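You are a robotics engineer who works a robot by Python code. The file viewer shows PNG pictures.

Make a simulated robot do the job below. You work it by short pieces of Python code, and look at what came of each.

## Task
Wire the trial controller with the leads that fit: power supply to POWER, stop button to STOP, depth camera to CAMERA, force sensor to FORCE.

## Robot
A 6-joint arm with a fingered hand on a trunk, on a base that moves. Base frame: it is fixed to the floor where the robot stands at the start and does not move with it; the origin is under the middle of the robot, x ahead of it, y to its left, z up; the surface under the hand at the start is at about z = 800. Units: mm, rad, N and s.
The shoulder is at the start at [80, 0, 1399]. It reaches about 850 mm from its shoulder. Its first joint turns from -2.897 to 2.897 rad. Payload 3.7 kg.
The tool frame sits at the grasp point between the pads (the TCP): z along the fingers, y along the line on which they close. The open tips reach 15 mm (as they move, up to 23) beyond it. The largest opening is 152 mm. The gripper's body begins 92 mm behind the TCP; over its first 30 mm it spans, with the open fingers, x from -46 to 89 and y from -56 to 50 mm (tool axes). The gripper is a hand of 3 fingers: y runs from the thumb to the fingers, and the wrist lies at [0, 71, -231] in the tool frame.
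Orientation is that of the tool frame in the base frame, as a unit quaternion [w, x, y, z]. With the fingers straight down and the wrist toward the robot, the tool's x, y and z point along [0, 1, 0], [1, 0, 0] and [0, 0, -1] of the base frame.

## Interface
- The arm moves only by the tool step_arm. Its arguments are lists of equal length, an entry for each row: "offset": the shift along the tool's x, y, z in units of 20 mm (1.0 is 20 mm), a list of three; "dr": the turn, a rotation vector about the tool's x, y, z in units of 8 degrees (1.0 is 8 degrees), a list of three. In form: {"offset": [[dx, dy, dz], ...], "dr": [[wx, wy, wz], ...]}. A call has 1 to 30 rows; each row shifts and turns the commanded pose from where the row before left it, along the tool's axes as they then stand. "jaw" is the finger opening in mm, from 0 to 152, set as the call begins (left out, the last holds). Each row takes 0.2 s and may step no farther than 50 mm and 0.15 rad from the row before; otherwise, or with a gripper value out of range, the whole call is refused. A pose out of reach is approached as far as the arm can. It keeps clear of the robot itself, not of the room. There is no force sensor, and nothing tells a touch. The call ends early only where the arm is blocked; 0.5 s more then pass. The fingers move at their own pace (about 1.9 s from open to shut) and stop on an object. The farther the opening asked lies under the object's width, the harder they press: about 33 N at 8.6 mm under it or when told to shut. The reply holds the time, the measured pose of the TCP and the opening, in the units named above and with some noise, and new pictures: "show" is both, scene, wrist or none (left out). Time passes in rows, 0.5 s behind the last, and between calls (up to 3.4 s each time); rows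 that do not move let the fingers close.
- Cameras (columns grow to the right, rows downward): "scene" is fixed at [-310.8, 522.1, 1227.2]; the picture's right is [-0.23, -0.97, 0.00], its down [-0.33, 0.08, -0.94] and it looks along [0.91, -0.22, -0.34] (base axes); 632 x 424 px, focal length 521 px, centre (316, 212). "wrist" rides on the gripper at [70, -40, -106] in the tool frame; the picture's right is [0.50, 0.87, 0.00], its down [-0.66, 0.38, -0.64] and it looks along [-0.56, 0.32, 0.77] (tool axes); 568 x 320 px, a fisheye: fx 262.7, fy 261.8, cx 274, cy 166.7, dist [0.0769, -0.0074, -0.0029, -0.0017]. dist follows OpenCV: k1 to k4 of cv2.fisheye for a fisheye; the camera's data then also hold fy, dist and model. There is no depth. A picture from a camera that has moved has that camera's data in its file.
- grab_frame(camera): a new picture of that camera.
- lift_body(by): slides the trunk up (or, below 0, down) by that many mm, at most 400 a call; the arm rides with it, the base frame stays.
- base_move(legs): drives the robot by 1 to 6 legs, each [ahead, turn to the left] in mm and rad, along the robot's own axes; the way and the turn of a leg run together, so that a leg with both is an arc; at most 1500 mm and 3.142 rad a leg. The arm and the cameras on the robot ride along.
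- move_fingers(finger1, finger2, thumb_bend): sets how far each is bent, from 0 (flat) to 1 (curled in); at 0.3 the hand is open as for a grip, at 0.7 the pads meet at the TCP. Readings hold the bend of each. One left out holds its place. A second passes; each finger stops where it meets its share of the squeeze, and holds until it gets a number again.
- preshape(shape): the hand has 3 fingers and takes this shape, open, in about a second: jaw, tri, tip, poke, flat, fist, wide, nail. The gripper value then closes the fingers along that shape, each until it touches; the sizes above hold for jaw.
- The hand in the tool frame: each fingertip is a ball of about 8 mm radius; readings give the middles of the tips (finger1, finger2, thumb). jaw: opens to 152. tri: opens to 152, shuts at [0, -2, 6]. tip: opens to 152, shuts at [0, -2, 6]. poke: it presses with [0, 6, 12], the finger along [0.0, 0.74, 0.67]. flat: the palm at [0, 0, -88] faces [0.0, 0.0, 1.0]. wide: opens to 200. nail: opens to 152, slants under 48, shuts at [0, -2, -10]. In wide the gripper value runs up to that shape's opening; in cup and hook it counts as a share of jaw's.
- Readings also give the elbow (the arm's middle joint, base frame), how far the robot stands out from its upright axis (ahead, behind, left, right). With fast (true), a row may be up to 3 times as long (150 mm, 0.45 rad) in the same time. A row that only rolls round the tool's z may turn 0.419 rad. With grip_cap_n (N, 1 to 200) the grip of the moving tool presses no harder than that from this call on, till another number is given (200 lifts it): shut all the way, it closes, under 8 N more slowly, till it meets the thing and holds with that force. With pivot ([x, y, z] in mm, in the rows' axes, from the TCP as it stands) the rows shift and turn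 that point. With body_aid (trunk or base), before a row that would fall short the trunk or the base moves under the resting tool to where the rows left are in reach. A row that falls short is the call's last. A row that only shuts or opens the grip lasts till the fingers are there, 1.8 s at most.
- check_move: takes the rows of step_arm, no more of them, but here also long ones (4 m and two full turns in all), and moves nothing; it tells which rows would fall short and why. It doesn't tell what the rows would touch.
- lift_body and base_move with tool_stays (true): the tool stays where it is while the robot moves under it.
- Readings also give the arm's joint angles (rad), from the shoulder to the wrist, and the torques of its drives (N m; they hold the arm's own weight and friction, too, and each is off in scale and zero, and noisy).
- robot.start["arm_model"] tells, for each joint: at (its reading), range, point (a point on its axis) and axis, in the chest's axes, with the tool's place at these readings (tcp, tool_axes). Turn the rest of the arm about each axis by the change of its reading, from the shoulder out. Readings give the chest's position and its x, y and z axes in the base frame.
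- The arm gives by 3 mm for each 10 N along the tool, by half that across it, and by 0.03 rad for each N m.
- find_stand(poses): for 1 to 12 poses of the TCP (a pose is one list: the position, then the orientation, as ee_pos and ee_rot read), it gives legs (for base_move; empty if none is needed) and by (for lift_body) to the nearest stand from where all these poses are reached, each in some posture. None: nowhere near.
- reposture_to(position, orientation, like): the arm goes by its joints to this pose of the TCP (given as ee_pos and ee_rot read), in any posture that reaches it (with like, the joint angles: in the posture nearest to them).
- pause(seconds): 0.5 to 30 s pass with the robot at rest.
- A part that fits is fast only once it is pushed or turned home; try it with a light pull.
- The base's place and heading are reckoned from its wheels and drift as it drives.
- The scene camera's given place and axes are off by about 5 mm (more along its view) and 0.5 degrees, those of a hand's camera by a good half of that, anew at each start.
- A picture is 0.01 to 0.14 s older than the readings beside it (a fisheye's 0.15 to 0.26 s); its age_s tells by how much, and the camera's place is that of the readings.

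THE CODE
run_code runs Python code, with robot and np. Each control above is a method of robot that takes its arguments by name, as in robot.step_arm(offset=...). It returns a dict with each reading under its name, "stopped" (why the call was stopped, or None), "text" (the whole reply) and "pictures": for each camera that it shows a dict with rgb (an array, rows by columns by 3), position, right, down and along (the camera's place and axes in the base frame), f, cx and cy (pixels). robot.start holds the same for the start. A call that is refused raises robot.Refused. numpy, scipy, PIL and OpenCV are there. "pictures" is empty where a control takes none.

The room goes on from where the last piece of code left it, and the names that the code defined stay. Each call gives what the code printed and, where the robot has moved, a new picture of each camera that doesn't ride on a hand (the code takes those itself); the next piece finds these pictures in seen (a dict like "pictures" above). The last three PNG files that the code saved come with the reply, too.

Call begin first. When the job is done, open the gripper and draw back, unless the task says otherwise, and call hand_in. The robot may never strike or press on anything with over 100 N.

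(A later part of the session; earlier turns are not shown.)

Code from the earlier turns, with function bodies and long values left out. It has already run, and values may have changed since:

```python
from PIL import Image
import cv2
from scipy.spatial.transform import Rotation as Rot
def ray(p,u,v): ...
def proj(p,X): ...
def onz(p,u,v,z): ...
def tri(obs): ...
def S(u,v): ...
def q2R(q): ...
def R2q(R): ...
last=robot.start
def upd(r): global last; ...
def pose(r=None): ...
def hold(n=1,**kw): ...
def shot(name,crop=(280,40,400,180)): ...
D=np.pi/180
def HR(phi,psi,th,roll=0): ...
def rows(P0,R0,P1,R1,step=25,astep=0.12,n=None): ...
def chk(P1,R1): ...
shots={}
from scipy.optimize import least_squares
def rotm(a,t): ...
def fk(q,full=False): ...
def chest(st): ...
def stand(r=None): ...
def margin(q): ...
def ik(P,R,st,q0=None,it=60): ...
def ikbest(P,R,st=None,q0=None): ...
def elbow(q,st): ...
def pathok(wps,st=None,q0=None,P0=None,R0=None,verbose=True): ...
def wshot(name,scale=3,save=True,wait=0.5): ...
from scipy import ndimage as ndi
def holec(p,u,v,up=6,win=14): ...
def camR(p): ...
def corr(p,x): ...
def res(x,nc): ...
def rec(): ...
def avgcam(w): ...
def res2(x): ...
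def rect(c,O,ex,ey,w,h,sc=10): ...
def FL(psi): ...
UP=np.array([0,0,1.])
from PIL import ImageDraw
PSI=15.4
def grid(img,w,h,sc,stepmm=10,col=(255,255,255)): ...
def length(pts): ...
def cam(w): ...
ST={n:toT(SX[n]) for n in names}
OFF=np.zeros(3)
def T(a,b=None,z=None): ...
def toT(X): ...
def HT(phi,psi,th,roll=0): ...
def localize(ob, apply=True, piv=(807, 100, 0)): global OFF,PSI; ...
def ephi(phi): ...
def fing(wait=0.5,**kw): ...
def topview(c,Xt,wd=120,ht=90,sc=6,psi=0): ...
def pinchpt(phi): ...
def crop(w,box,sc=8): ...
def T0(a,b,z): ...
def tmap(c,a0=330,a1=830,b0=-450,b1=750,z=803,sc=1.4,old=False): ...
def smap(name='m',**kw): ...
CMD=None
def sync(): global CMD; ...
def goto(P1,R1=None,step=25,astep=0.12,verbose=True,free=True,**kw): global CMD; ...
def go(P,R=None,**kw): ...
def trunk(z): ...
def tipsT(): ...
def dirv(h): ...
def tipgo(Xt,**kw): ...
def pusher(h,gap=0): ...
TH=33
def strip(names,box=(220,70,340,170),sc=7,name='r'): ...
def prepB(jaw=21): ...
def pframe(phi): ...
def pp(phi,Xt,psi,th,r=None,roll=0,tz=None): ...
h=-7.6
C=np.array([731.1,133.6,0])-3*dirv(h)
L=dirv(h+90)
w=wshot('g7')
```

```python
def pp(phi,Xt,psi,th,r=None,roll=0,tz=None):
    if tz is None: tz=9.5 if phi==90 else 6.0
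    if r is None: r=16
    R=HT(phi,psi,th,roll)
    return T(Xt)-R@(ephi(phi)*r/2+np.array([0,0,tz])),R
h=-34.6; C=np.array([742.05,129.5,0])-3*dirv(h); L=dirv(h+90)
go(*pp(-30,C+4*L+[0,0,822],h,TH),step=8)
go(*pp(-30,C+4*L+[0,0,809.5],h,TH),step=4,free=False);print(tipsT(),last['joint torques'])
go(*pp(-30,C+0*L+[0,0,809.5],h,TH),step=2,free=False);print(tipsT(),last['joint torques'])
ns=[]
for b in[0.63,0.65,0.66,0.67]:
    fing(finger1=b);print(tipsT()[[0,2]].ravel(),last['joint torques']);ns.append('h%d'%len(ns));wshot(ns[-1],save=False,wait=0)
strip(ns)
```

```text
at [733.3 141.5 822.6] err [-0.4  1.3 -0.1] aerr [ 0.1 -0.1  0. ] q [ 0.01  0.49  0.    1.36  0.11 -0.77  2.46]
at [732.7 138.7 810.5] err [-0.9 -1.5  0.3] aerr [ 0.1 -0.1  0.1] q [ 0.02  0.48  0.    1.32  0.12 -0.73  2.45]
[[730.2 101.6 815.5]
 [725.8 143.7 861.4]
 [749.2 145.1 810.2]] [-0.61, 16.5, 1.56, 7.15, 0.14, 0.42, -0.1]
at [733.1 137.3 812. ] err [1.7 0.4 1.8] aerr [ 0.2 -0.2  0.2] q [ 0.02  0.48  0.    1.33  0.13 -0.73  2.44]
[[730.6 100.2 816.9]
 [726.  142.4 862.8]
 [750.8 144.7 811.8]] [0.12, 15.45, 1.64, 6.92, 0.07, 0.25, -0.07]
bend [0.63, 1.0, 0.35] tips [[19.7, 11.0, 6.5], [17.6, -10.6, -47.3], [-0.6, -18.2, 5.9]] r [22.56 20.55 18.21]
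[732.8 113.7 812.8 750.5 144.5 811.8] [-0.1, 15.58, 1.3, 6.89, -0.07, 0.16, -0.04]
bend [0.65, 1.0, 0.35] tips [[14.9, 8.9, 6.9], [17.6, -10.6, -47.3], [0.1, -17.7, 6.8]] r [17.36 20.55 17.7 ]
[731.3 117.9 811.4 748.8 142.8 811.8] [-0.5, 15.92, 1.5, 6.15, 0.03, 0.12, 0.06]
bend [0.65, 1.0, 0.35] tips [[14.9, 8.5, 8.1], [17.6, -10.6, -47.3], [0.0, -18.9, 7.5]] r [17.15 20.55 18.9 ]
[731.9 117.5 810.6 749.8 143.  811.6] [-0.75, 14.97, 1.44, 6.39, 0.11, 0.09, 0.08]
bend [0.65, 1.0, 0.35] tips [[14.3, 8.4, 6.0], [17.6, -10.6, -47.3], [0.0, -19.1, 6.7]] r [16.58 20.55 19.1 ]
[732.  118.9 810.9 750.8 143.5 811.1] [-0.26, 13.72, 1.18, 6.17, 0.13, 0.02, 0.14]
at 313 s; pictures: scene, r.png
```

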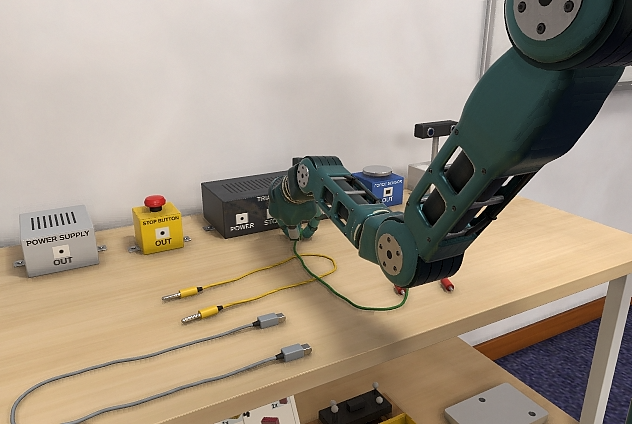

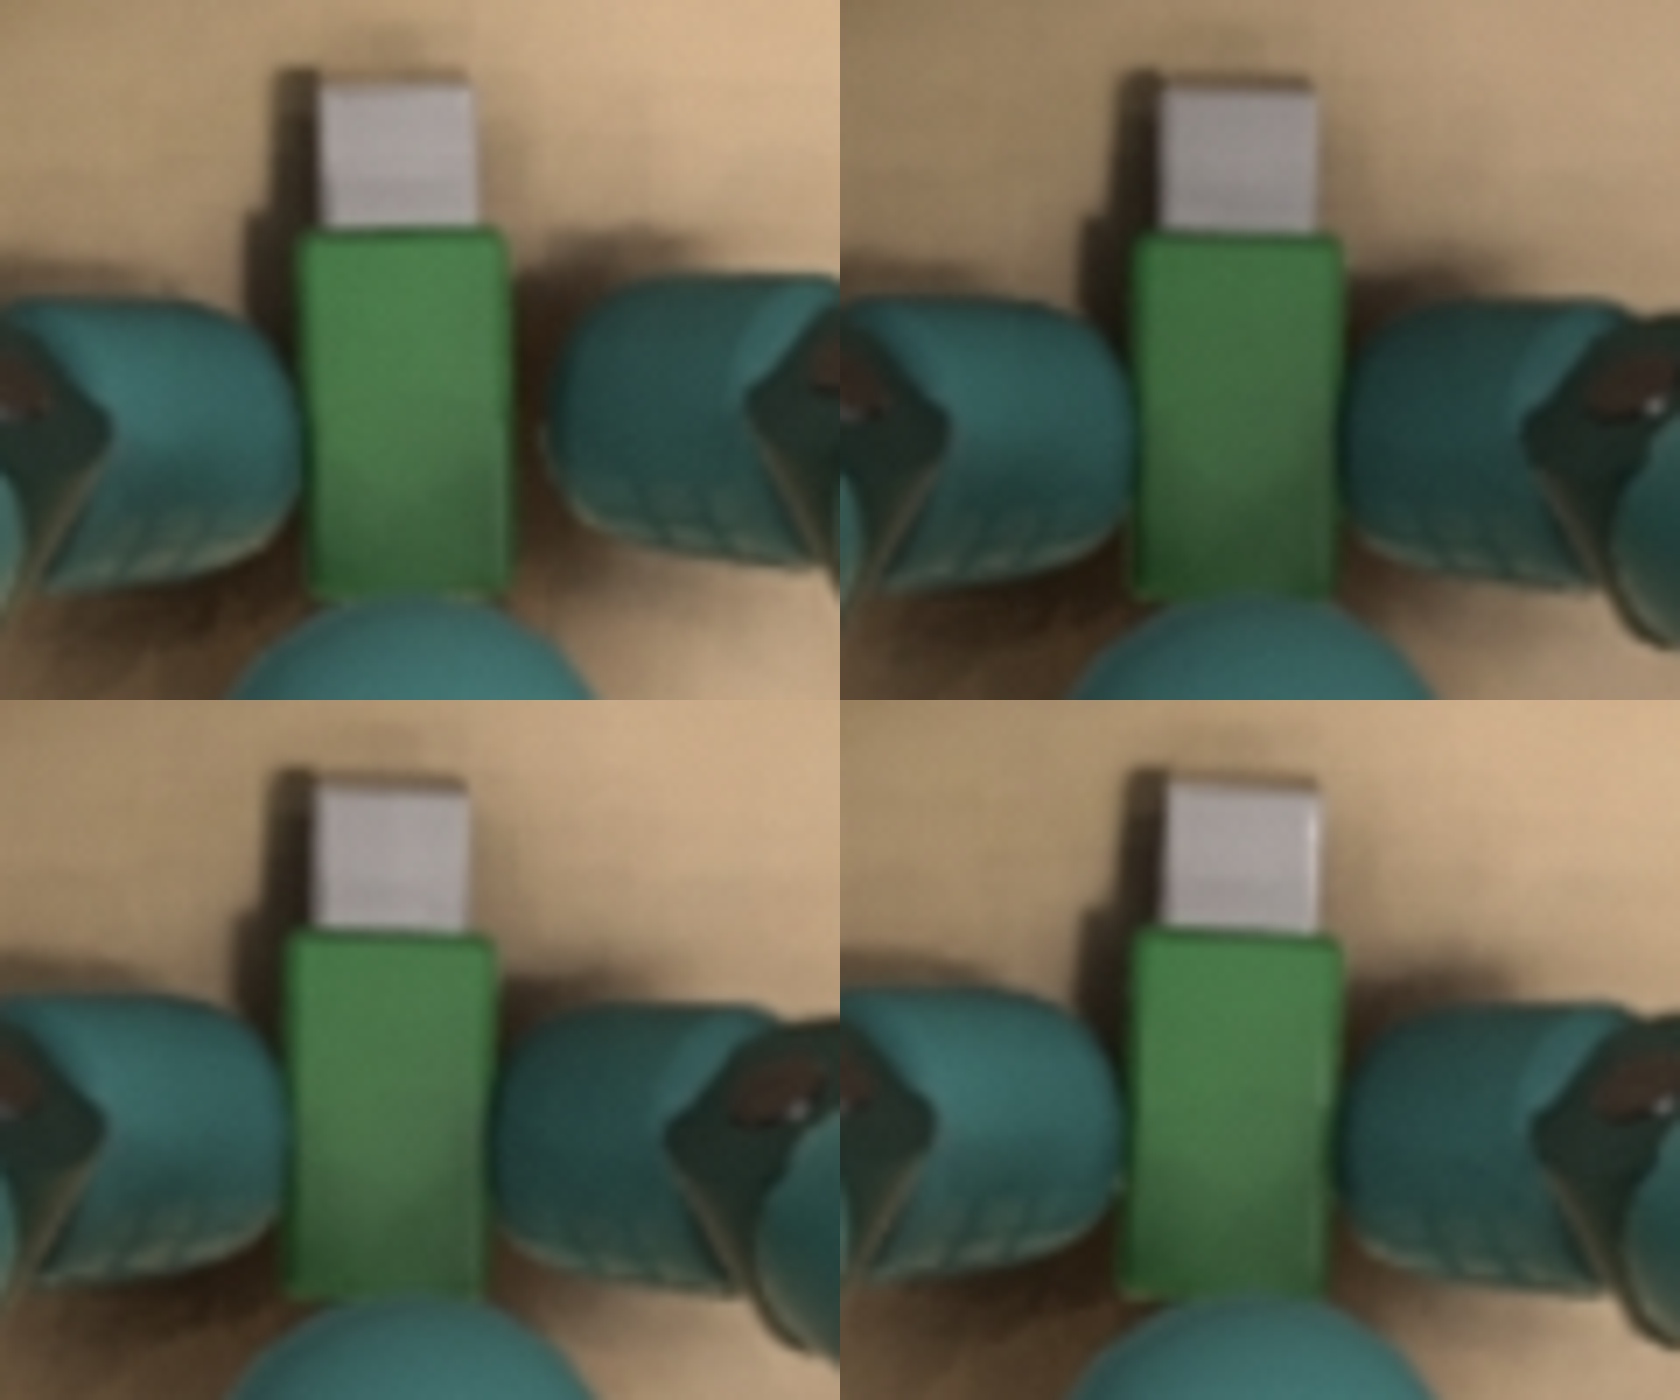

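```python
shots['grip']=shots[ns[-1]]
go(*pp(-30,C+[0,0,825],h,TH),step=3,free=False);print(tipsT(),last['fingertips'],last['joint torques']);wshot('h4',save=False)
go(*pp(-30,(750,60,842),-10,TH),step=12,astep=0.08)
go(*pp(-30,(752,19,842),0,TH),step=12,astep=0.08);w=wshot('h5');print(tipsT(),last['fingertips'])
strip(['grip','h4','h5'])
```

```text
at [730.3 137.6 824.9] err [-1.1  0.8 -0.8] aerr [0.1 0.2 0.2] q [ 0.02  0.48  0.    1.38  0.12 -0.79  2.45]
[[731.9 119.5 822.7]
 [723.6 142.7 875.8]
 [749.3 144.7 824.4]] [[14.5, 7.9, 8.1], [17.6, -10.6, -47.3], [0.0, -19.1, 6.7]] [-0.64, 18.64, 1.36, 8.31, -0.02, 0.54, -0.06]
at [738.9  60.  840.9] err [-1.3 -1.7 -1.8] aerr [ 0.2  0.1 -0. ] q [ 0.33  0.6   0.    1.24  0.82 -1.1   1.66]
at [742.   19.9 842.5] err [-0.   0.9 -0.2] aerr [ 0.   0.2 -0.2] q [ 0.45  0.74  0.    0.98  0.99 -1.25  1.36]
[[753.6   5.6 840.2]
 [733.7  20.1 893.3]
 [753.8  36.2 842. ]] [[14.5, 7.9, 8.1], [17.6, -10.6, -47.3], [0.0, -19.1, 6.7]]
at 319 s; pictures: scene, h5.png, r.png
```

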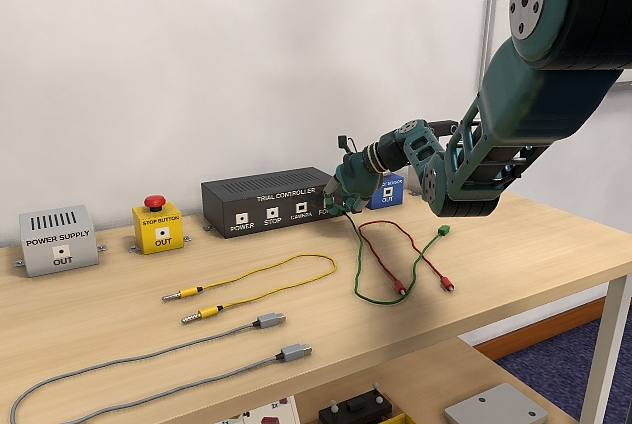

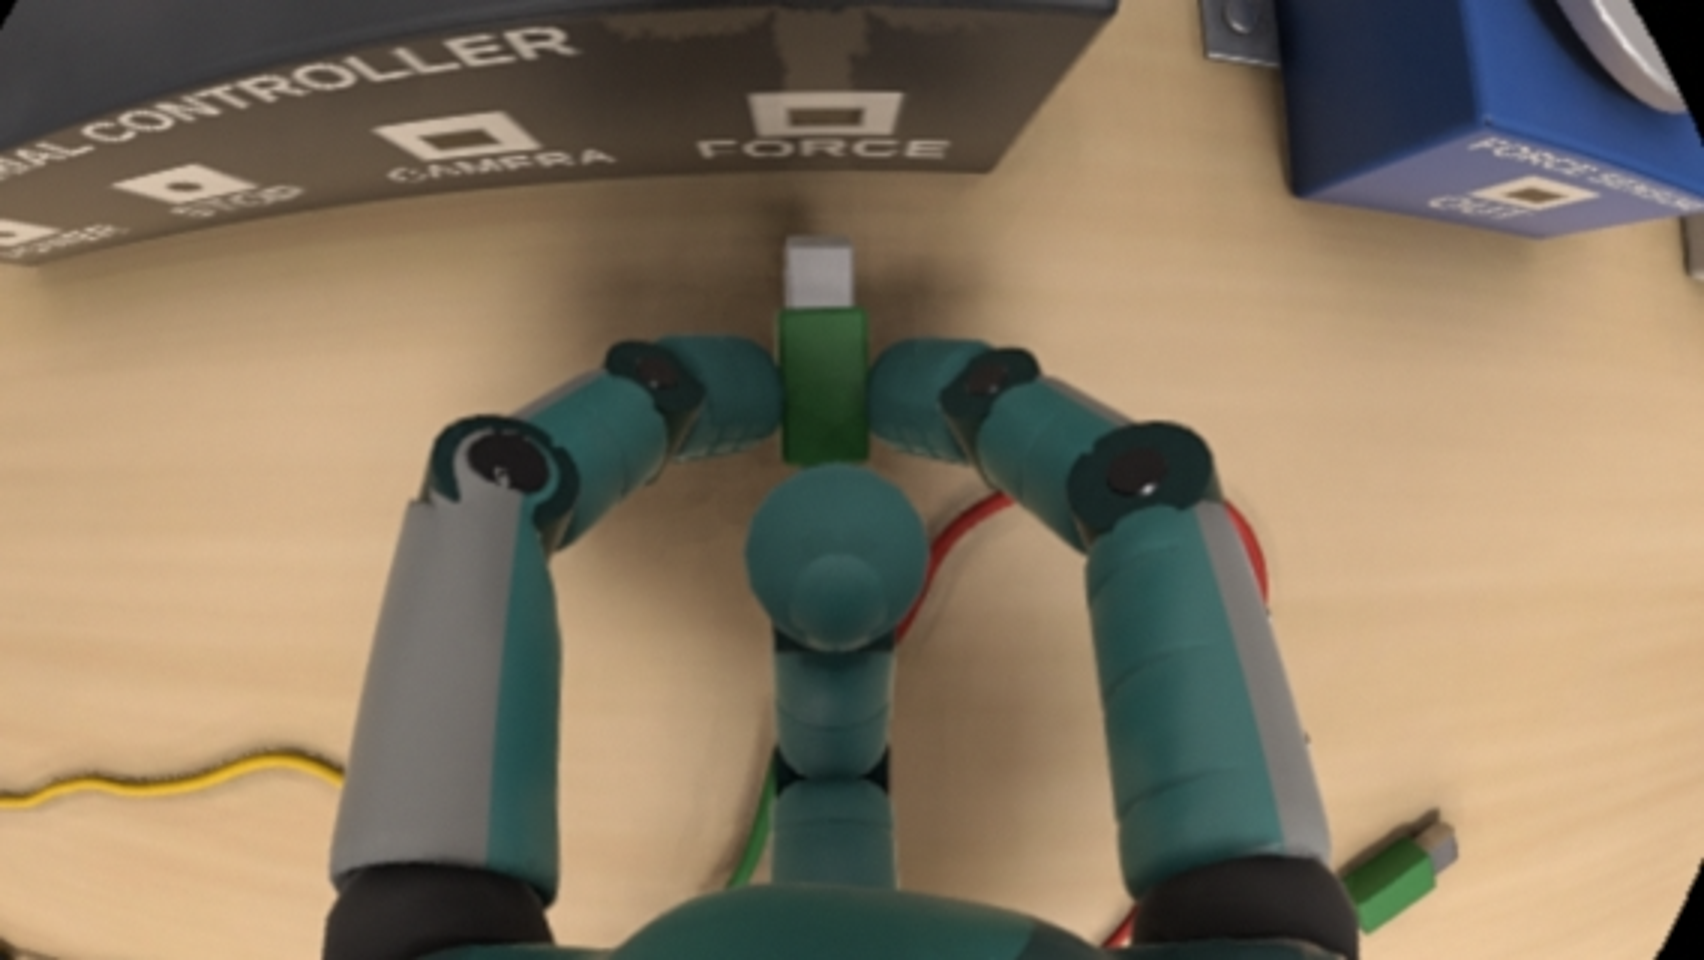

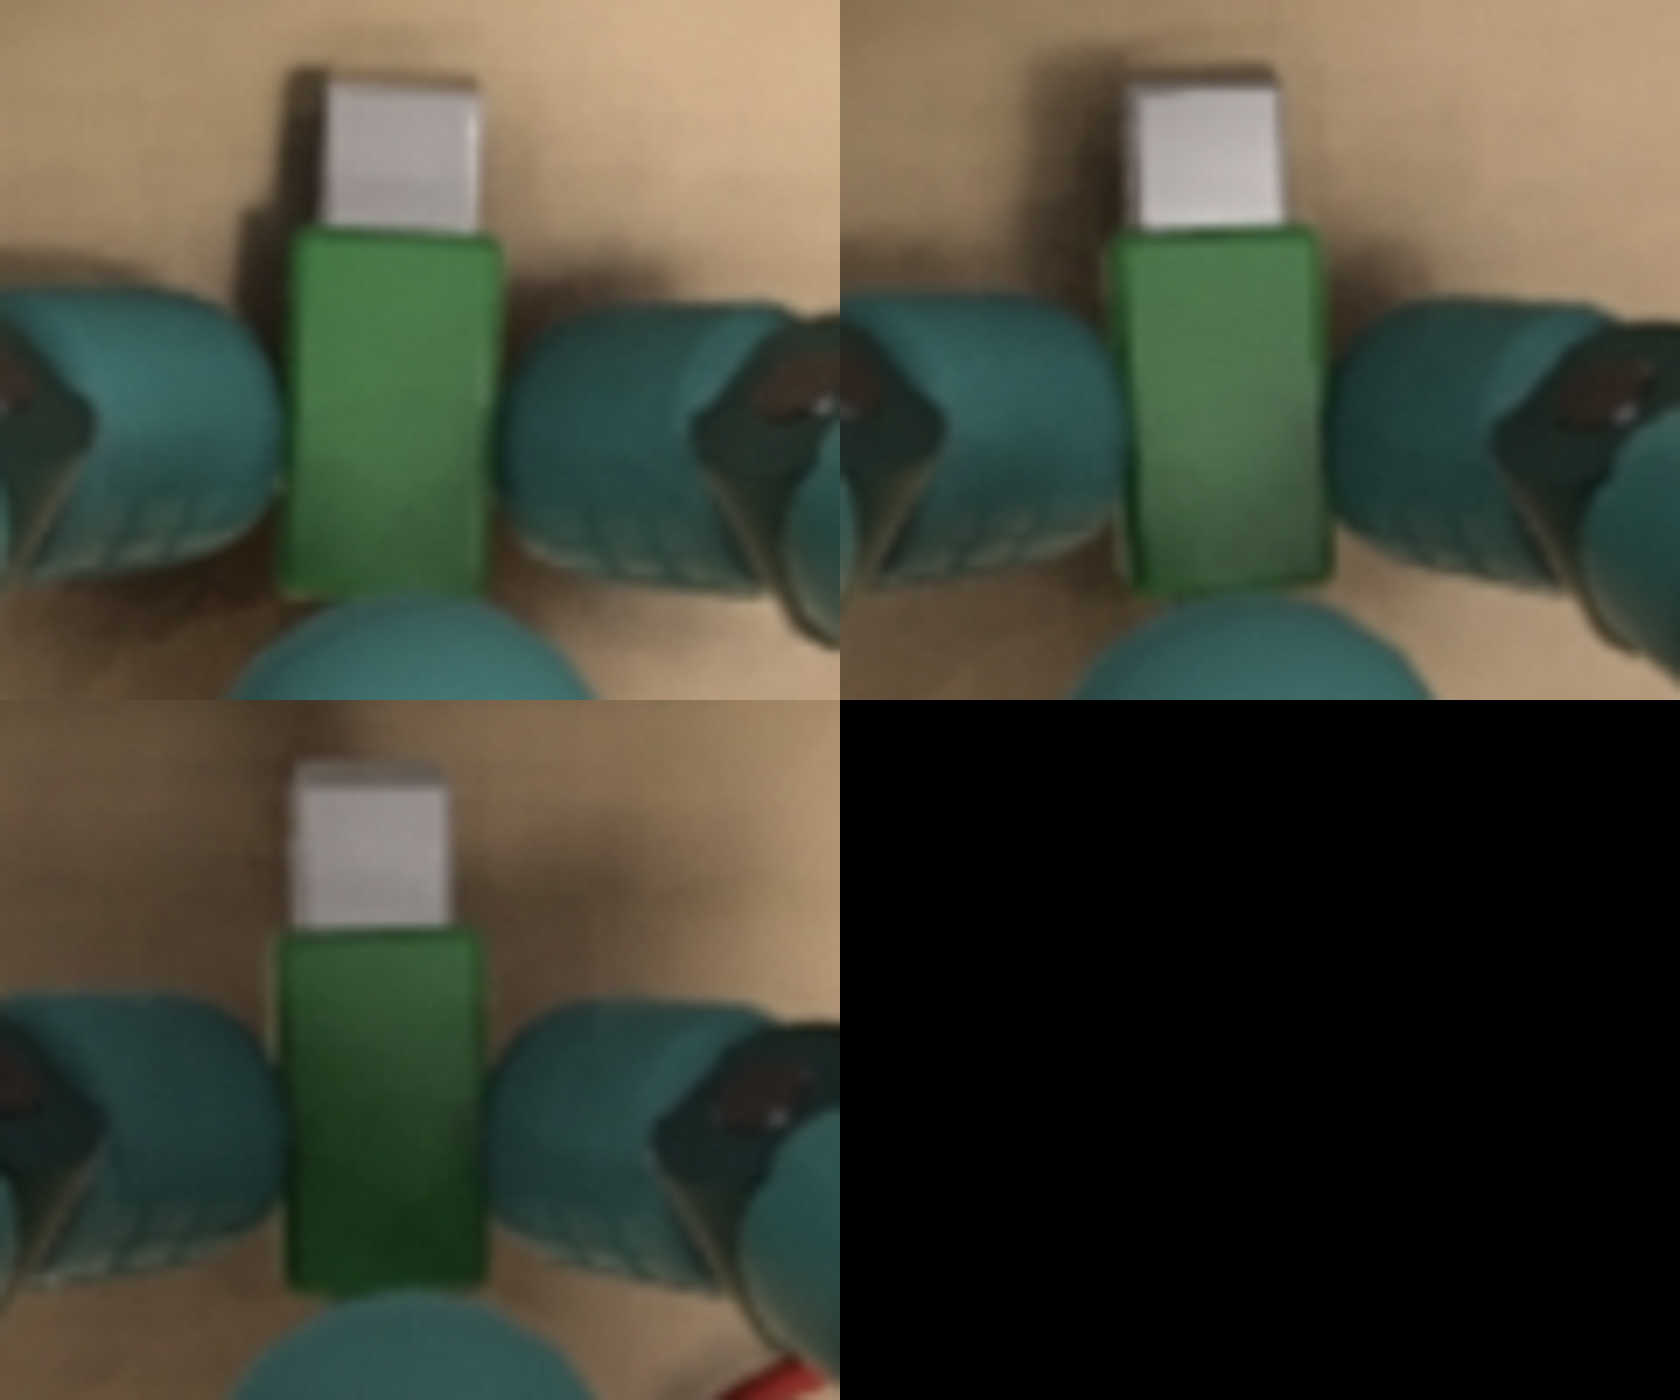

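```python
def samp(img,uv): 
    uv=np.asarray(uv,np.float32); return cv2.remap(img,uv[...,0].reshape(1,-1),uv[...,1].reshape(1,-1),cv2.INTER_CUBIC,borderMode=cv2.BORDER_REPLICATE).reshape(uv.shape[:-1]+img.shape[2:])
def avgshot(name,n=4):
    w=wshot(name,save=False); ims=[w['rgb'].astype(np.float32)]
    for i in range(n-1): ims.append(robot.grab_frame(camera='wrist')['pictures']['wrist']['rgb'].astype(np.float32))
    w['rgb']=np.mean(ims,0).round().astype(np.uint8); return w
w=avgshot('h6')
def enh(w,box,sc=14):
    a=crop(w,box,sc).astype(np.float32); a=(a/255)**0.7*255*1.15; return np.clip(a,0,255).astype(np.uint8)
Image.fromarray(np.hstack([enh(shots[k],(250,72,300,160),12) for k in('grip','h4','h6')])).save('r.png')
sc_=robot.grab_frame(camera='scene')['pictures']['scene']; Image.fromarray(crop(sc_,(305,185,365,230),16)).save('r2.png')
```

```text
at 320 s; pictures: scene, r.png, r2.png
```

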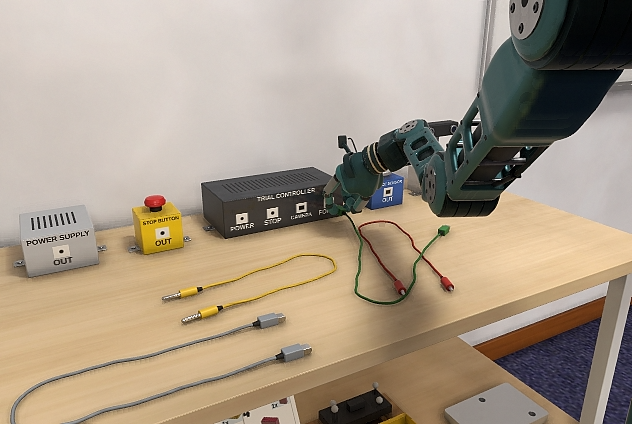

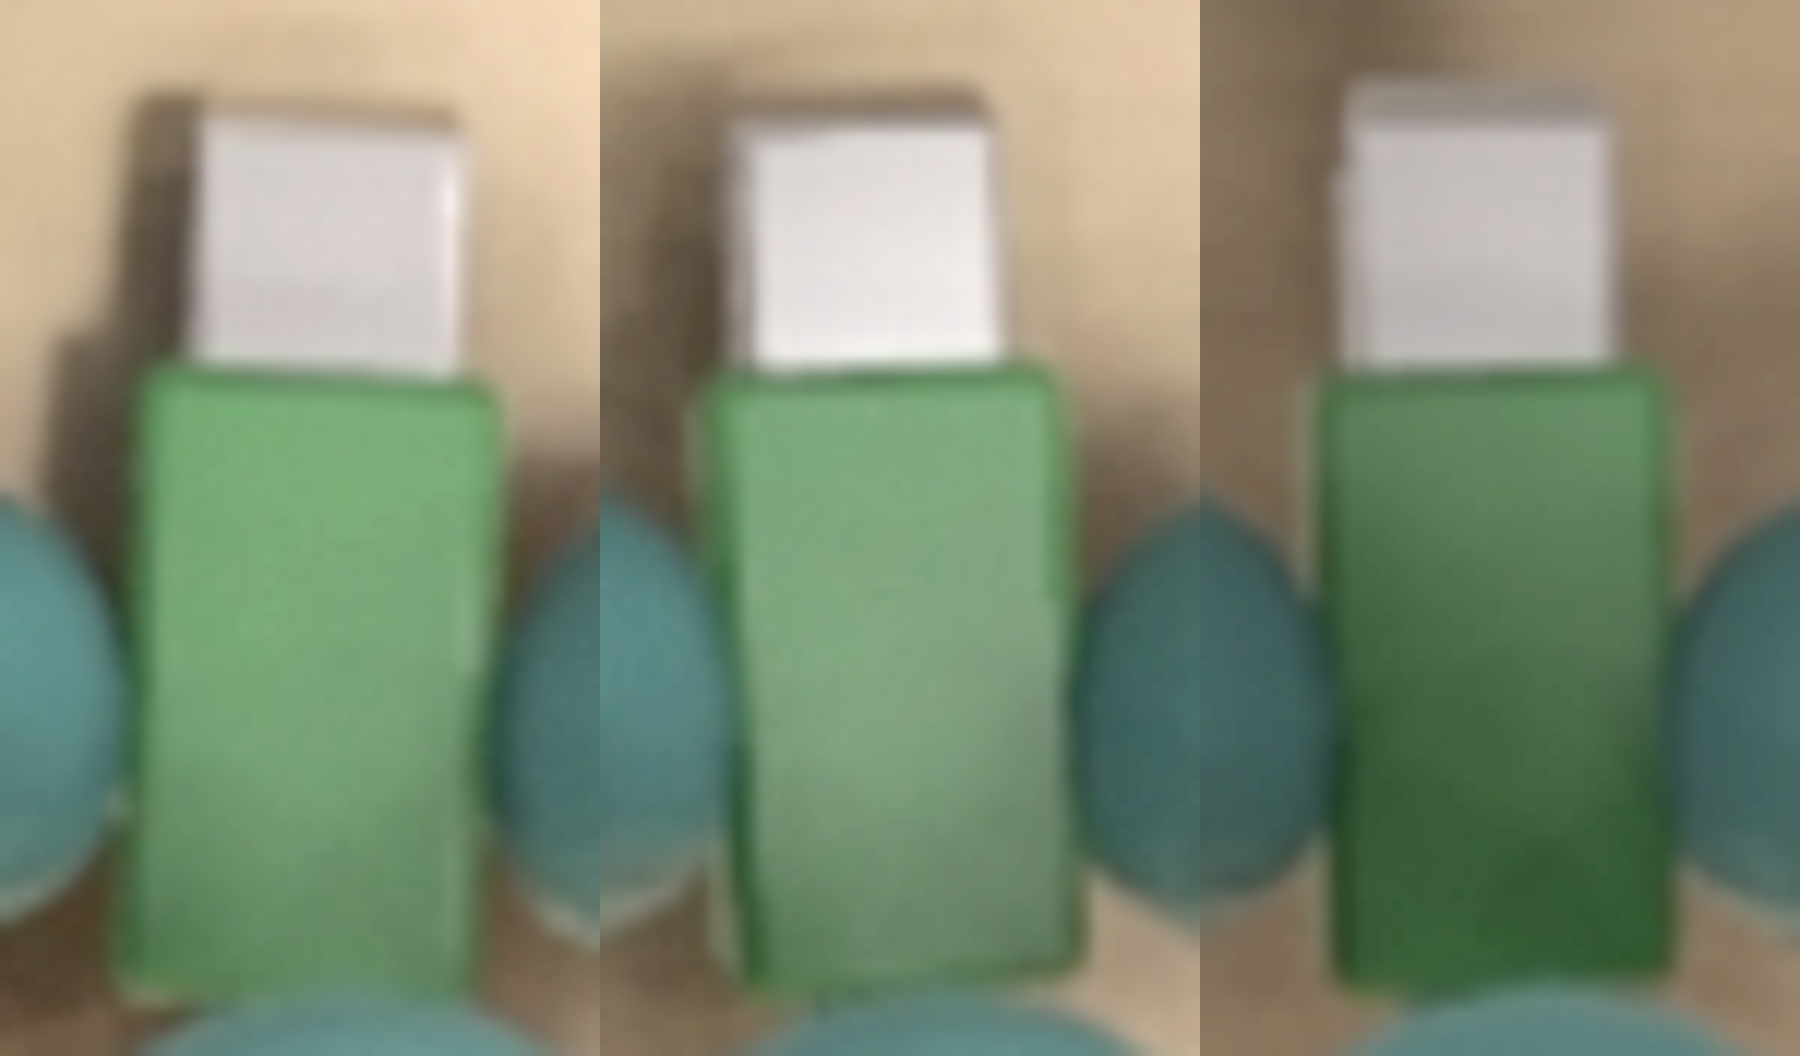

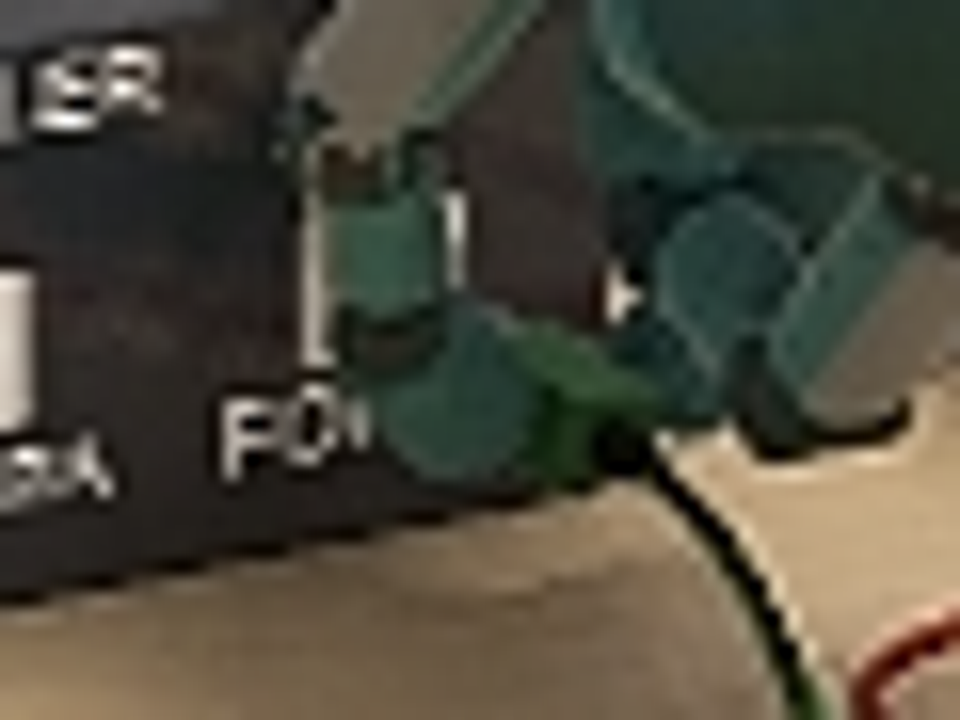

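```python
def findedge(img,uv,n,rng=2.5,pol=0):
    # img float HxWxC ; returns offset along n and strength
    s=np.arange(-rng-1,rng+1.01,0.25); t=np.array([-n[1],n[0]])
    pr=np.mean([samp(img,uv+s[:,None]*n+k*t) for k in(-0.7,0,0.7)],0)
    g=(pr[4:]-pr[:-4]); sm=s[2:-2]
    g=np.linalg.norm(g,axis=1) if pol==0 else pol*g.mean(1)
    i=int(g.argmax())
    if i<2 or i>len(g)-3: return 0,0
    a,b,c_=g[i-2],g[i],g[i+2]; den=a-2*b+c_
    return sm[i]+(0.5*0.5*(a-c_)/den if den<0 else 0),b
def plate_pts(n,hole=True,outer=True):
    E=[]  # (point, tangent, outward, polarity going outward)
    c=ST[n]; y=np.array([0,1.,0]);z=np.array([0,0,1.])
    def rectpts(hw,hh,pol,k):
        for s_ in np.linspace(-0.7,0.7,k):
            for sg in(1,-1):
                E.append((c+s_*hw*y+sg*hh*z,y,sg*z,pol))
        for s_ in np.linspace(-0.5,0.5,max(2,k//2)):
            for sg in(1,-1):
                E.append((c+sg*hw*y+s_*hh*z,z,sg*y,pol))
    if outer and n not in('dc',): rectpts(13.35,11.35,-1,7)
    if hole:
        if n in('cam','force','fs','dc'): rectpts(6.65,4.8,1,4)
        else:
            r_=3.55 if n in('power','ps') else 3.97
            for a in np.arange(8)*np.pi/4: 
                o=np.cos(a)*y+np.sin(a)*z; E.append((c+r_*o,np.cross([1,0,0],o),o,1))
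    return E
def TT(X):
    X=np.asarray(X,float); return X@rotm(UP,PSI*D).T+OFF
def fitcam(w,socks,c0=None,rng=(5,2.5,1.5),sp=0.8,sr=0.12,excl=None,show=None):
    c0=c0 or cam(w); img=w['rgb'].astype(np.float32); x=np.zeros(6)
    E=[e for n in socks for e in plate_pts(n)]
    X=TT([e[0] for e in E]);Xt=TT([e[0]+0.1*e[1] for e in E]);Xo=TT([e[0]+0.1*e[2] for e in E])
    teal=(img[...,1]>img[...,0]*1.12); teal=ndi.binary_dilation(teal,iterations=2)
    for rg in rng:
        c=corr(c0,x);uv=proj(c,X);t=proj(c,Xt)-uv;t/=np.linalg.norm(t,axis=1)[:,None]
        nn=np.stack([-t[:,1],t[:,0]],1);nn*=np.sign(((proj(c,Xo)-uv)*nn).sum(1))[:,None]
        ok=[];tg=[]
        for i in range(len(E)):
            u,v=uv[i]
            if not(4<u<563 and 3<v<316) or teal[int(round(v)),int(round(u))]: continue
            if excl is not None and excl(u,v): continue
            d,s_=findedge(img,uv[i],nn[i],rg,E[i][3])
            if s_>6: ok.append(i);tg.append(uv[i]+d*nn[i])
        tg=np.array(tg)
        f=lambda x:np.r_[((proj(corr(c0,x),X[ok])-tg)*nn[ok]).sum(1)/0.3,x[:3]/sp,x[3:]/sr]
        s=least_squares(f,x,loss='soft_l1');x=s.x
    c=corr(c0,x);c['fit']=(len(ok),np.round(np.std(s.fun[:-6])*0.3,2),(toT(c['position'])-toT(c0['position'])).round(2),x[3:].round(2))
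    if show:
        im=Image.fromarray(w['rgb']).resize((1704,960),Image.BICUBIC);d=ImageDraw.Draw(im)
        for p_ in proj(c,X[ok]): u,v=(p_+.5)*3-.5;d.ellipse([u-1,v-1,u+1,v+1],fill=(255,0,0))
        im.save(show+'.png')
    return c
for k in['h5','h6']:
    c=fitcam(shots[k],['force','cam','stop','fs'],show='r');print(c['fit'],toT(c['position']))
# plug edges
def boxedges(d):
    ex,ey=np.array([1.,0,0]),np.array([0,1.,0]);E=[]
    for x in[-12,-11,-10,5,7,9,11,12.5]:
        for sg in(1,-1): E.append((np.array([x,sg*d['hw'],d['zt']-0.7]),ex,sg*ey,'side'))
    for x in[16.5,18,19.5,21,22.5,24]:
        for sg in(1,-1): E.append((np.array([x,sg*d['nw'],4]),ex,sg*ey,'nside'))
    for y in[-4,-2,0,2,4]:
        E.append((np.array([d['xf'],y,d['zt']-0.4]),ey,ex,'front'));E.append((np.array([d['xn'],y,4]),ey,ex,'flat'))
    for y in[-6,-5,5,6]: E.append((np.array([d['xr'],y,d['zt']-0.4]),ey,-ex,'rear'))
    return E
BD=dict(hw=7.9,zt=5.75,nw=5.85,xf=14,xn=25.2,xr=-14)
def plugR(h,pitch=0,roll=0): return Rot.from_euler('ZYX',[h*D,-pitch*D,roll*D]).as_matrix()
def measure_edges(w,c,E,x,rng=2):
    img=w['rgb'].astype(np.float32);R_=plugR(*x[3:]);f=lambda P_:proj(c,TT(x[:3]+np.array(P_)@R_.T))
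    uv=f([e[0] for e in E]);t=f([e[0]+.1*e[1] for e in E])-uv;t/=np.linalg.norm(t,axis=1)[:,None]
    nn=np.stack([-t[:,1],t[:,0]],1);sc=((f([e[0]+.1*e[2] for e in E])-uv)*nn).sum(1);nn*=np.sign(sc)[:,None]
    out=[findedge(img,uv[i],nn[i],rng) for i in range(len(E))]
    return uv,nn,np.array(out),0.1/np.abs(sc)
def fitplug(w,c,E,x0,sig,verbose=True):
    x=np.array(x0,float);x0=x.copy()
    for rg in(4,2.5,1.5):
        uv,nn,o,mm=measure_edges(w,c,E,x,rg);ok=o[:,1]>5;tg=uv+o[:,:1]*nn;Pm=np.array([e[0] for e in E])
        f=lambda x:np.r_[((proj(c,TT(x[:3]+Pm@plugR(*x[3:]).T))-tg)*nn).sum(1)[ok]/0.25,(x-x0)/sig]
        s=least_squares(f,x,loss='soft_l1');x=s.x
    if verbose:
        rs=np.full(len(E),np.nan);rs[ok]=-s.fun[:-6]*0.25*mm[ok]
        print('plug',x.round(2),'sd',np.sqrt(np.diag(np.linalg.inv(s.jac.T@s.jac))).round(1),{k:round(float(np.nanmean([r for r,e in zip(rs,E) if e[3]==k])),2) for k in dict.fromkeys(e[3] for e in E)})
    return x
E=boxedges(BD)
for k,x0 in[('g2',(731.1,133.4,806.75,-5.7,0,0)),('g7',(742,129.5,806.75,-34.6,0,0)),('h0',(742,129.5,806.75,-34.6,0,0)),('h1',(742,129.5,806.75,-34.6,0,0)),('grip',(742,129.5,806.75,-36,0,0))]:
    print(k);fitplug(shots[k],cam(shots[k]),E,x0,np.array([3,3,.01,5,.01,.01]));fitplug(shots[k],cam(shots[k]),E,x0,np.array([3,3,3,5,10,10]))
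print('h6');fitplug(shots['h6'],c,E,(756,20,837.5,1,0,0),np.array([3,3,3,5,10,10]))
fitplug(shots['h5'],c,E,(756,20,837.5,1,0,0),np.array([3,3,3,5,10,10]))
```

```text
(124, np.float64(0.36), array([ 0.42, -0.86,  0.05]), array([-0.15, -0.04,  0.04])) [755.06  20.16 981.35]
(124, np.float64(0.37), array([ 0.39, -0.9 ,  0.28]), array([-0.11, -0.01,  0.06])) [755.06  20.23 981.58]
g2
plug [731.06 133.28 806.75  -6.56  -0.    -0.  ] sd [0.1 0.1 0.  0.2 0.  0. ] {'side': -0.01, 'nside': 0.26, 'front': 0.08, 'flat': -0.15, 'rear': -0.31}
plug [730.94 133.3  806.94  -7.02  -3.37  -0.13] sd [0.1 0.3 1.  0.3 1.7 3.2] {'side': -0.02, 'nside': 0.3, 'front': -0.03, 'flat': -0.01, 'rear': -0.12}
g7
plug [742.01 129.59 806.75 -35.74  -0.    -0.  ] sd [0.1 0.1 0.  0.2 0.  0. ] {'side': -0.2, 'nside': 0.05, 'front': 0.1, 'flat': -0.19, 'rear': -0.19}
plug [742.14 129.33 804.67 -35.5   -0.59  -0.85] sd [0.3 0.3 1.1 0.3 2.1 4.3] {'side': -0.19, 'nside': 0.12, 'front': 0.07, 'flat': -0.05, 'rear': 0.05}
h0
plug [743.38 128.   806.75 -32.99  -0.     0.  ] sd [0.1 0.1 0.  0.4 0.  0. ] {'side': -0.34, 'nside': -0.04, 'front': 0.1, 'flat': -0.23, 'rear': -0.12}
plug [743.73 128.19 805.22 -32.3   -0.7    9.15] sd [0.1 0.2 0.7 0.3 1.6 2. ] {'side': -0.24, 'nside': 0.13, 'front': 0.06, 'flat': -0.08, 'rear': 0.22}
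h1
plug [742.18 128.37 806.75 -35.48  -0.     0.  ] sd [0.1 0.1 0.  0.4 0.  0. ] {'side': -0.28, 'nside': 0.05, 'front': 0.19, 'flat': -0.16, 'rear': 0.16}
plug [742.39 128.52 806.07 -34.98  -1.     6.02] sd [0.2 0.2 0.7 0.4 1.7 2.8] {'side': -0.35, 'nside': 0.13, 'front': 0.13, 'flat': -0.09, 'rear': 0.15}
grip
plug [743.   127.78 806.75 -35.12  -0.     0.  ] sd [0.1 0.1 0.  0.2 0.  0. ] {'side': -0.17, 'nside': -0.13, 'front': 0.1, 'flat': -0.27, 'rear': 0.12}
plug [743.44 128.61 806.83 -35.78  -3.35  11.18] sd [0.1 0.1 0.7 0.2 1.4 1.6] {'side': -0.02, 'nside': 0.05, 'front': 0.04, 'flat': -0.04, 'rear': 0.23}
h6
plug [757.15  20.32 836.1    1.54  -3.21   8.55] sd [0.1 0.1 0.6 0.2 1.2 1.8] {'side': -0.07, 'nside': 0.16, 'front': 0.02, 'flat': -0.03, 'rear': -0.0}
plug [757.11  20.46 836.34   1.4   -3.58  10.28] sd [0.1 0.1 0.7 0.2 1.2 1.6] {'side': -0.09, 'nside': 0.15, 'front': 0.01, 'flat': -0.01, 'rear': 0.02}
at 320 s; pictures: r.png
```

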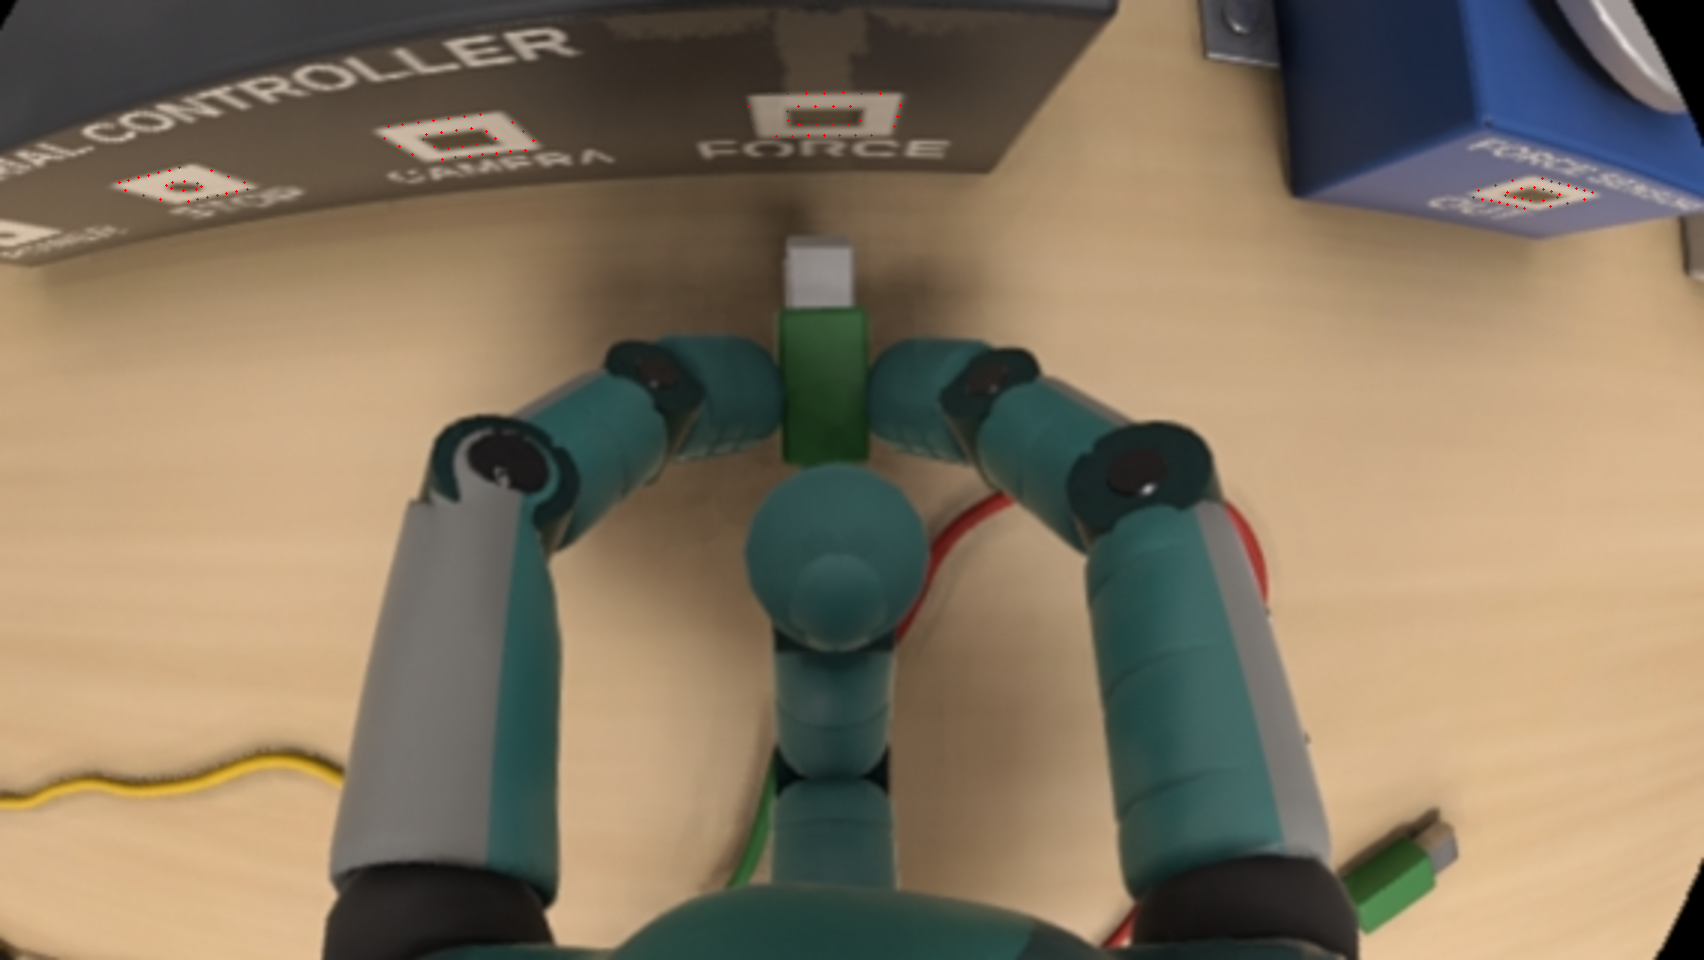

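```python
def RT(): return rotm(UP,PSI*D)
def movplug(x,xt,**kw):
    # move so that plug pose x (table coords) becomes xt ; relative move on the commanded pose
    Ra=RT()@plugR(*x[3:]);Rb=RT()@plugR(*xt[3:]);dR=Rb@Ra.T
    P,R=CMD; Pn=T(xt[:3])+dR@(P-T(x[:3]))
    kw.setdefault('free',False);kw.setdefault('step',3);kw.setdefault('astep',0.04)
    return go(Pn,dR@R,**kw)
def inhand(c,x):
    Rc=camR(c); return Rc.T@(T(x[:3])-c['position']),Rc.T@RT()@plugR(*x[3:])
def fromhand(c,ih):
    Rc=camR(c); e=Rot.from_matrix(RT().T@Rc@ih[1]).as_euler('ZYX')/D
    return np.r_[toT(c['position']+Rc@ih[0]),e[0],-e[1],e[2]]
x=np.array([757.15,20.3,836.8,1.5,-1,6.]);IH=inhand(c,x)
NOSE=27.3
def look(name,socks,n=2,sig=(2,2,.01,4,.01,.01),edges=None,**kw):
    global IH
    w=avgshot(name,n); c=fitcam(w,socks,**kw); x0=fromhand(c,IH)
    x=fitplug(w,c,edges or E,x0,np.array(sig)); 
    tip=x[:3]+plugR(*x[3:])@np.array([NOSE,0,0])
    print(' cam',c['fit'],'\n x0',x0.round(1),'tip-socket',(tip-ST[socks[0]]).round(2),'tq',last['joint torques'])
    return w,c,x
s_=ST['force']
movplug(x,np.r_[s_-[NOSE+7,0,0],0,0,0])
w,c,x=look('i1',['force','cam','stop','fs'])
fitplug(w,c,E,x,np.array([3,3,3,5,10,10]))
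Image.fromarray(enh(w,(215,40,335,165),9)).save('r.png')
```

```text
at [759.   19.4 844.2] err [ 1.2  0.4 -0.2] aerr [ 0.1 -0.1 -0.1] q [ 0.4   0.74  0.    0.98  0.9  -1.18  1.35]
plug [772.91  19.36 838.4   -0.1    0.22   0.08] sd [0.1 0.1 0.  0.2 0.  0. ] {'side': 0.1, 'nside': -0.06, 'front': 0.02, 'flat': -0.3, 'rear': -0.36}
 cam (123, np.float64(0.37), array([ 0.18, -0.04, -0.04]), array([-0.18,  0.  ,  0.02])) 
 x0 [772.9  19.6 838.4   0.3   0.2   0.1] tip-socket [-7.19  0.26 -0.31] tq [-0.84, 20.95, 1.58, 7.95, 0.63, 0.25, -0.13]
plug [773.09  19.03 836.45  -0.28  -1.15  -1.66] sd [0.1 0.2 0.5 0.2 1.2 3. ] {'side': -0.05, 'nside': 0.02, 'front': 0.03, 'flat': -0.02, 'rear': 0.02}
at 322 s; pictures: scene, r.png
```

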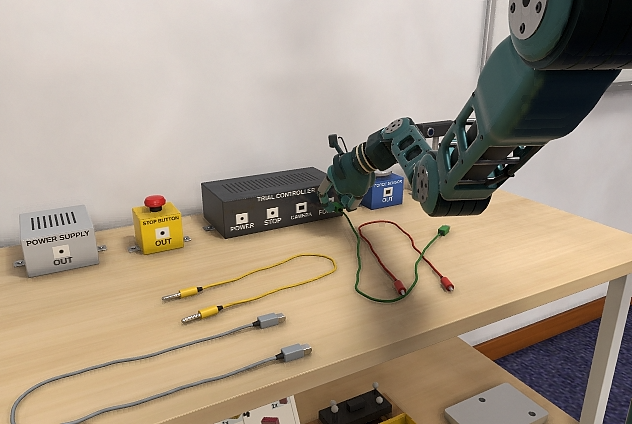

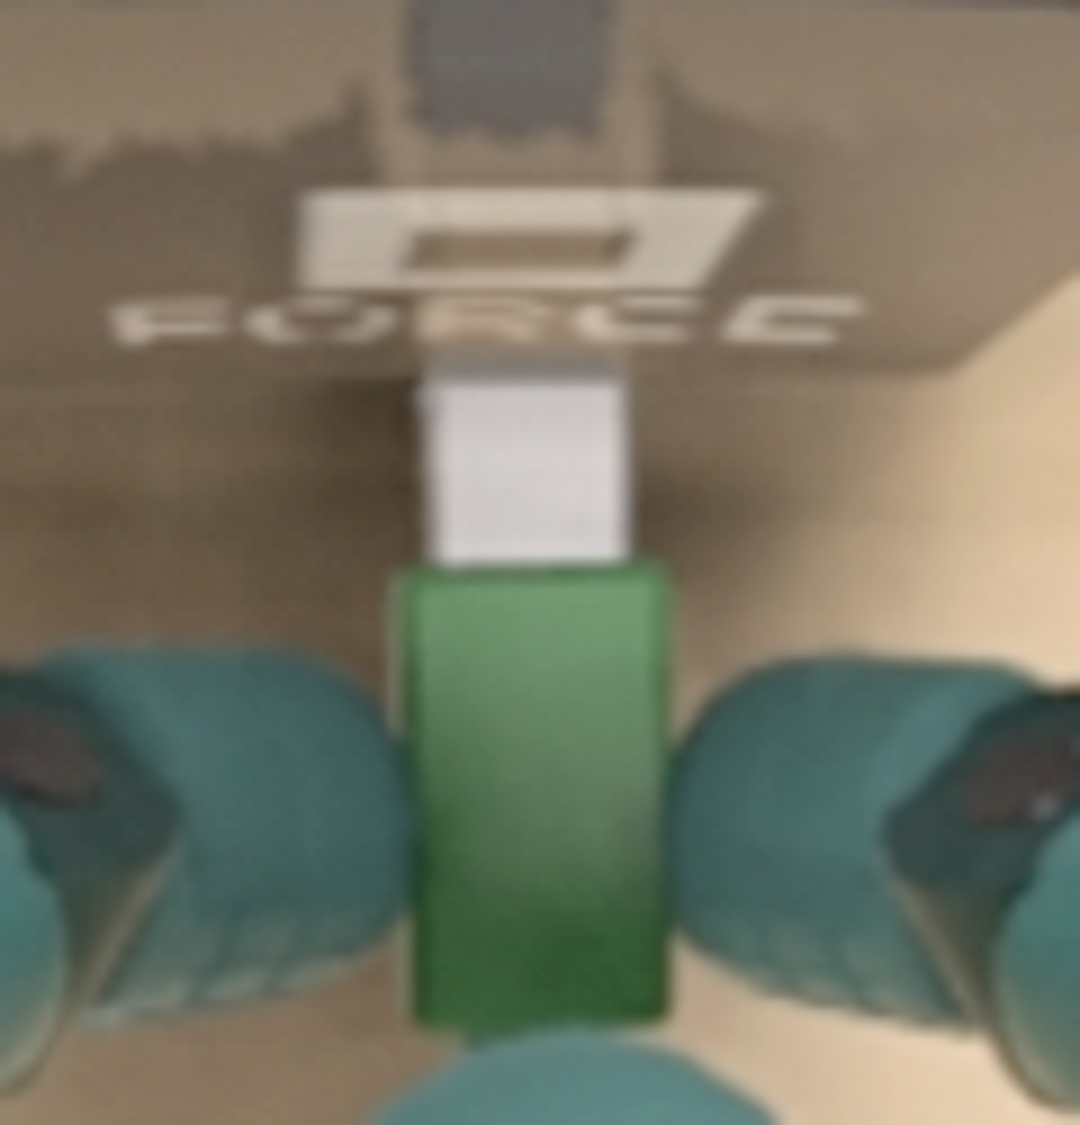

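```python
def nudge(da=0,db=0,dz=0,step=2,**kw):
    P,R=CMD; return go(P+RT()@np.array([da,db,dz]),R,free=False,step=step,verbose=False,**kw)
SK=['force','cam','stop','fs']
ex=lambda u,v: 256<u<292 and v>70
nudge(6,-0.2,1.0); w,c,x=look('i2',SK,excl=ex)
nudge(2); w,c,x=look('i3',SK,excl=ex)
nudge(2); w,c,x=look('i4',SK,excl=ex)
def strip2(names,box=(235,55,315,165),sc=7,name='r'):
    Image.fromarray(np.hstack([enh(shots[k],box,sc) for k in names])).save(name+'.png')
strip2(['i2','i3','i4'])
```

```text
plug [779.32  19.15 839.84  -0.03   0.39   0.15] sd [0.1 0.1 0.  0.2 0.  0. ] {'side': 0.06, 'nside': -0.39, 'front': 0.02, 'flat': -0.46, 'rear': -0.42}
 cam (97, np.float64(0.38), array([ 0.49, -0.71,  0.52]), array([ 0.07, -0.15,  0.06])) 
 x0 [779.3  19.3 839.8   0.3   0.4   0.1] tip-socket [-0.78  0.08  1.21] tq [-0.41, 20.66, 1.41, 7.8, 0.6, 0.26, -0.14]
plug [780.68  19.57 839.76   0.45   0.29   0.14] sd [0.1 0.1 0.  0.2 0.  0. ] {'side': 0.13, 'nside': -0.02, 'front': 0.03, 'flat': -0.49, 'rear': -0.4}
 cam (94, np.float64(0.38), array([ 0.57, -1.11,  0.33]), array([-0.03, -0.04,  0.02])) 
 x0 [780.6  19.6 839.8   0.3   0.3   0.1] tip-socket [0.58 0.73 1.09] tq [-0.45, 21.0, 1.4, 7.93, 0.62, 0.26, -0.14]
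plug [782.33  19.12 840.72  -0.1    0.52   0.03] sd [0.1 0.  0.  0.2 0.  0. ] {'side': 0.07, 'nside': 0.19, 'front': 0.07, 'flat': -0.43, 'rear': -0.41}
 cam (96, np.float64(0.4), array([-0.86, -0.56,  1.44]), array([0.11, 0.02, 0.02])) 
 x0 [782.9  19.5 840.7   0.3   0.5   0. ] tip-socket [2.23 0.01 2.15] tq [-0.87, 21.3, 1.51, 7.74, 0.69, 0.35, -0.19]
at 325 s; pictures: scene, r.png
```

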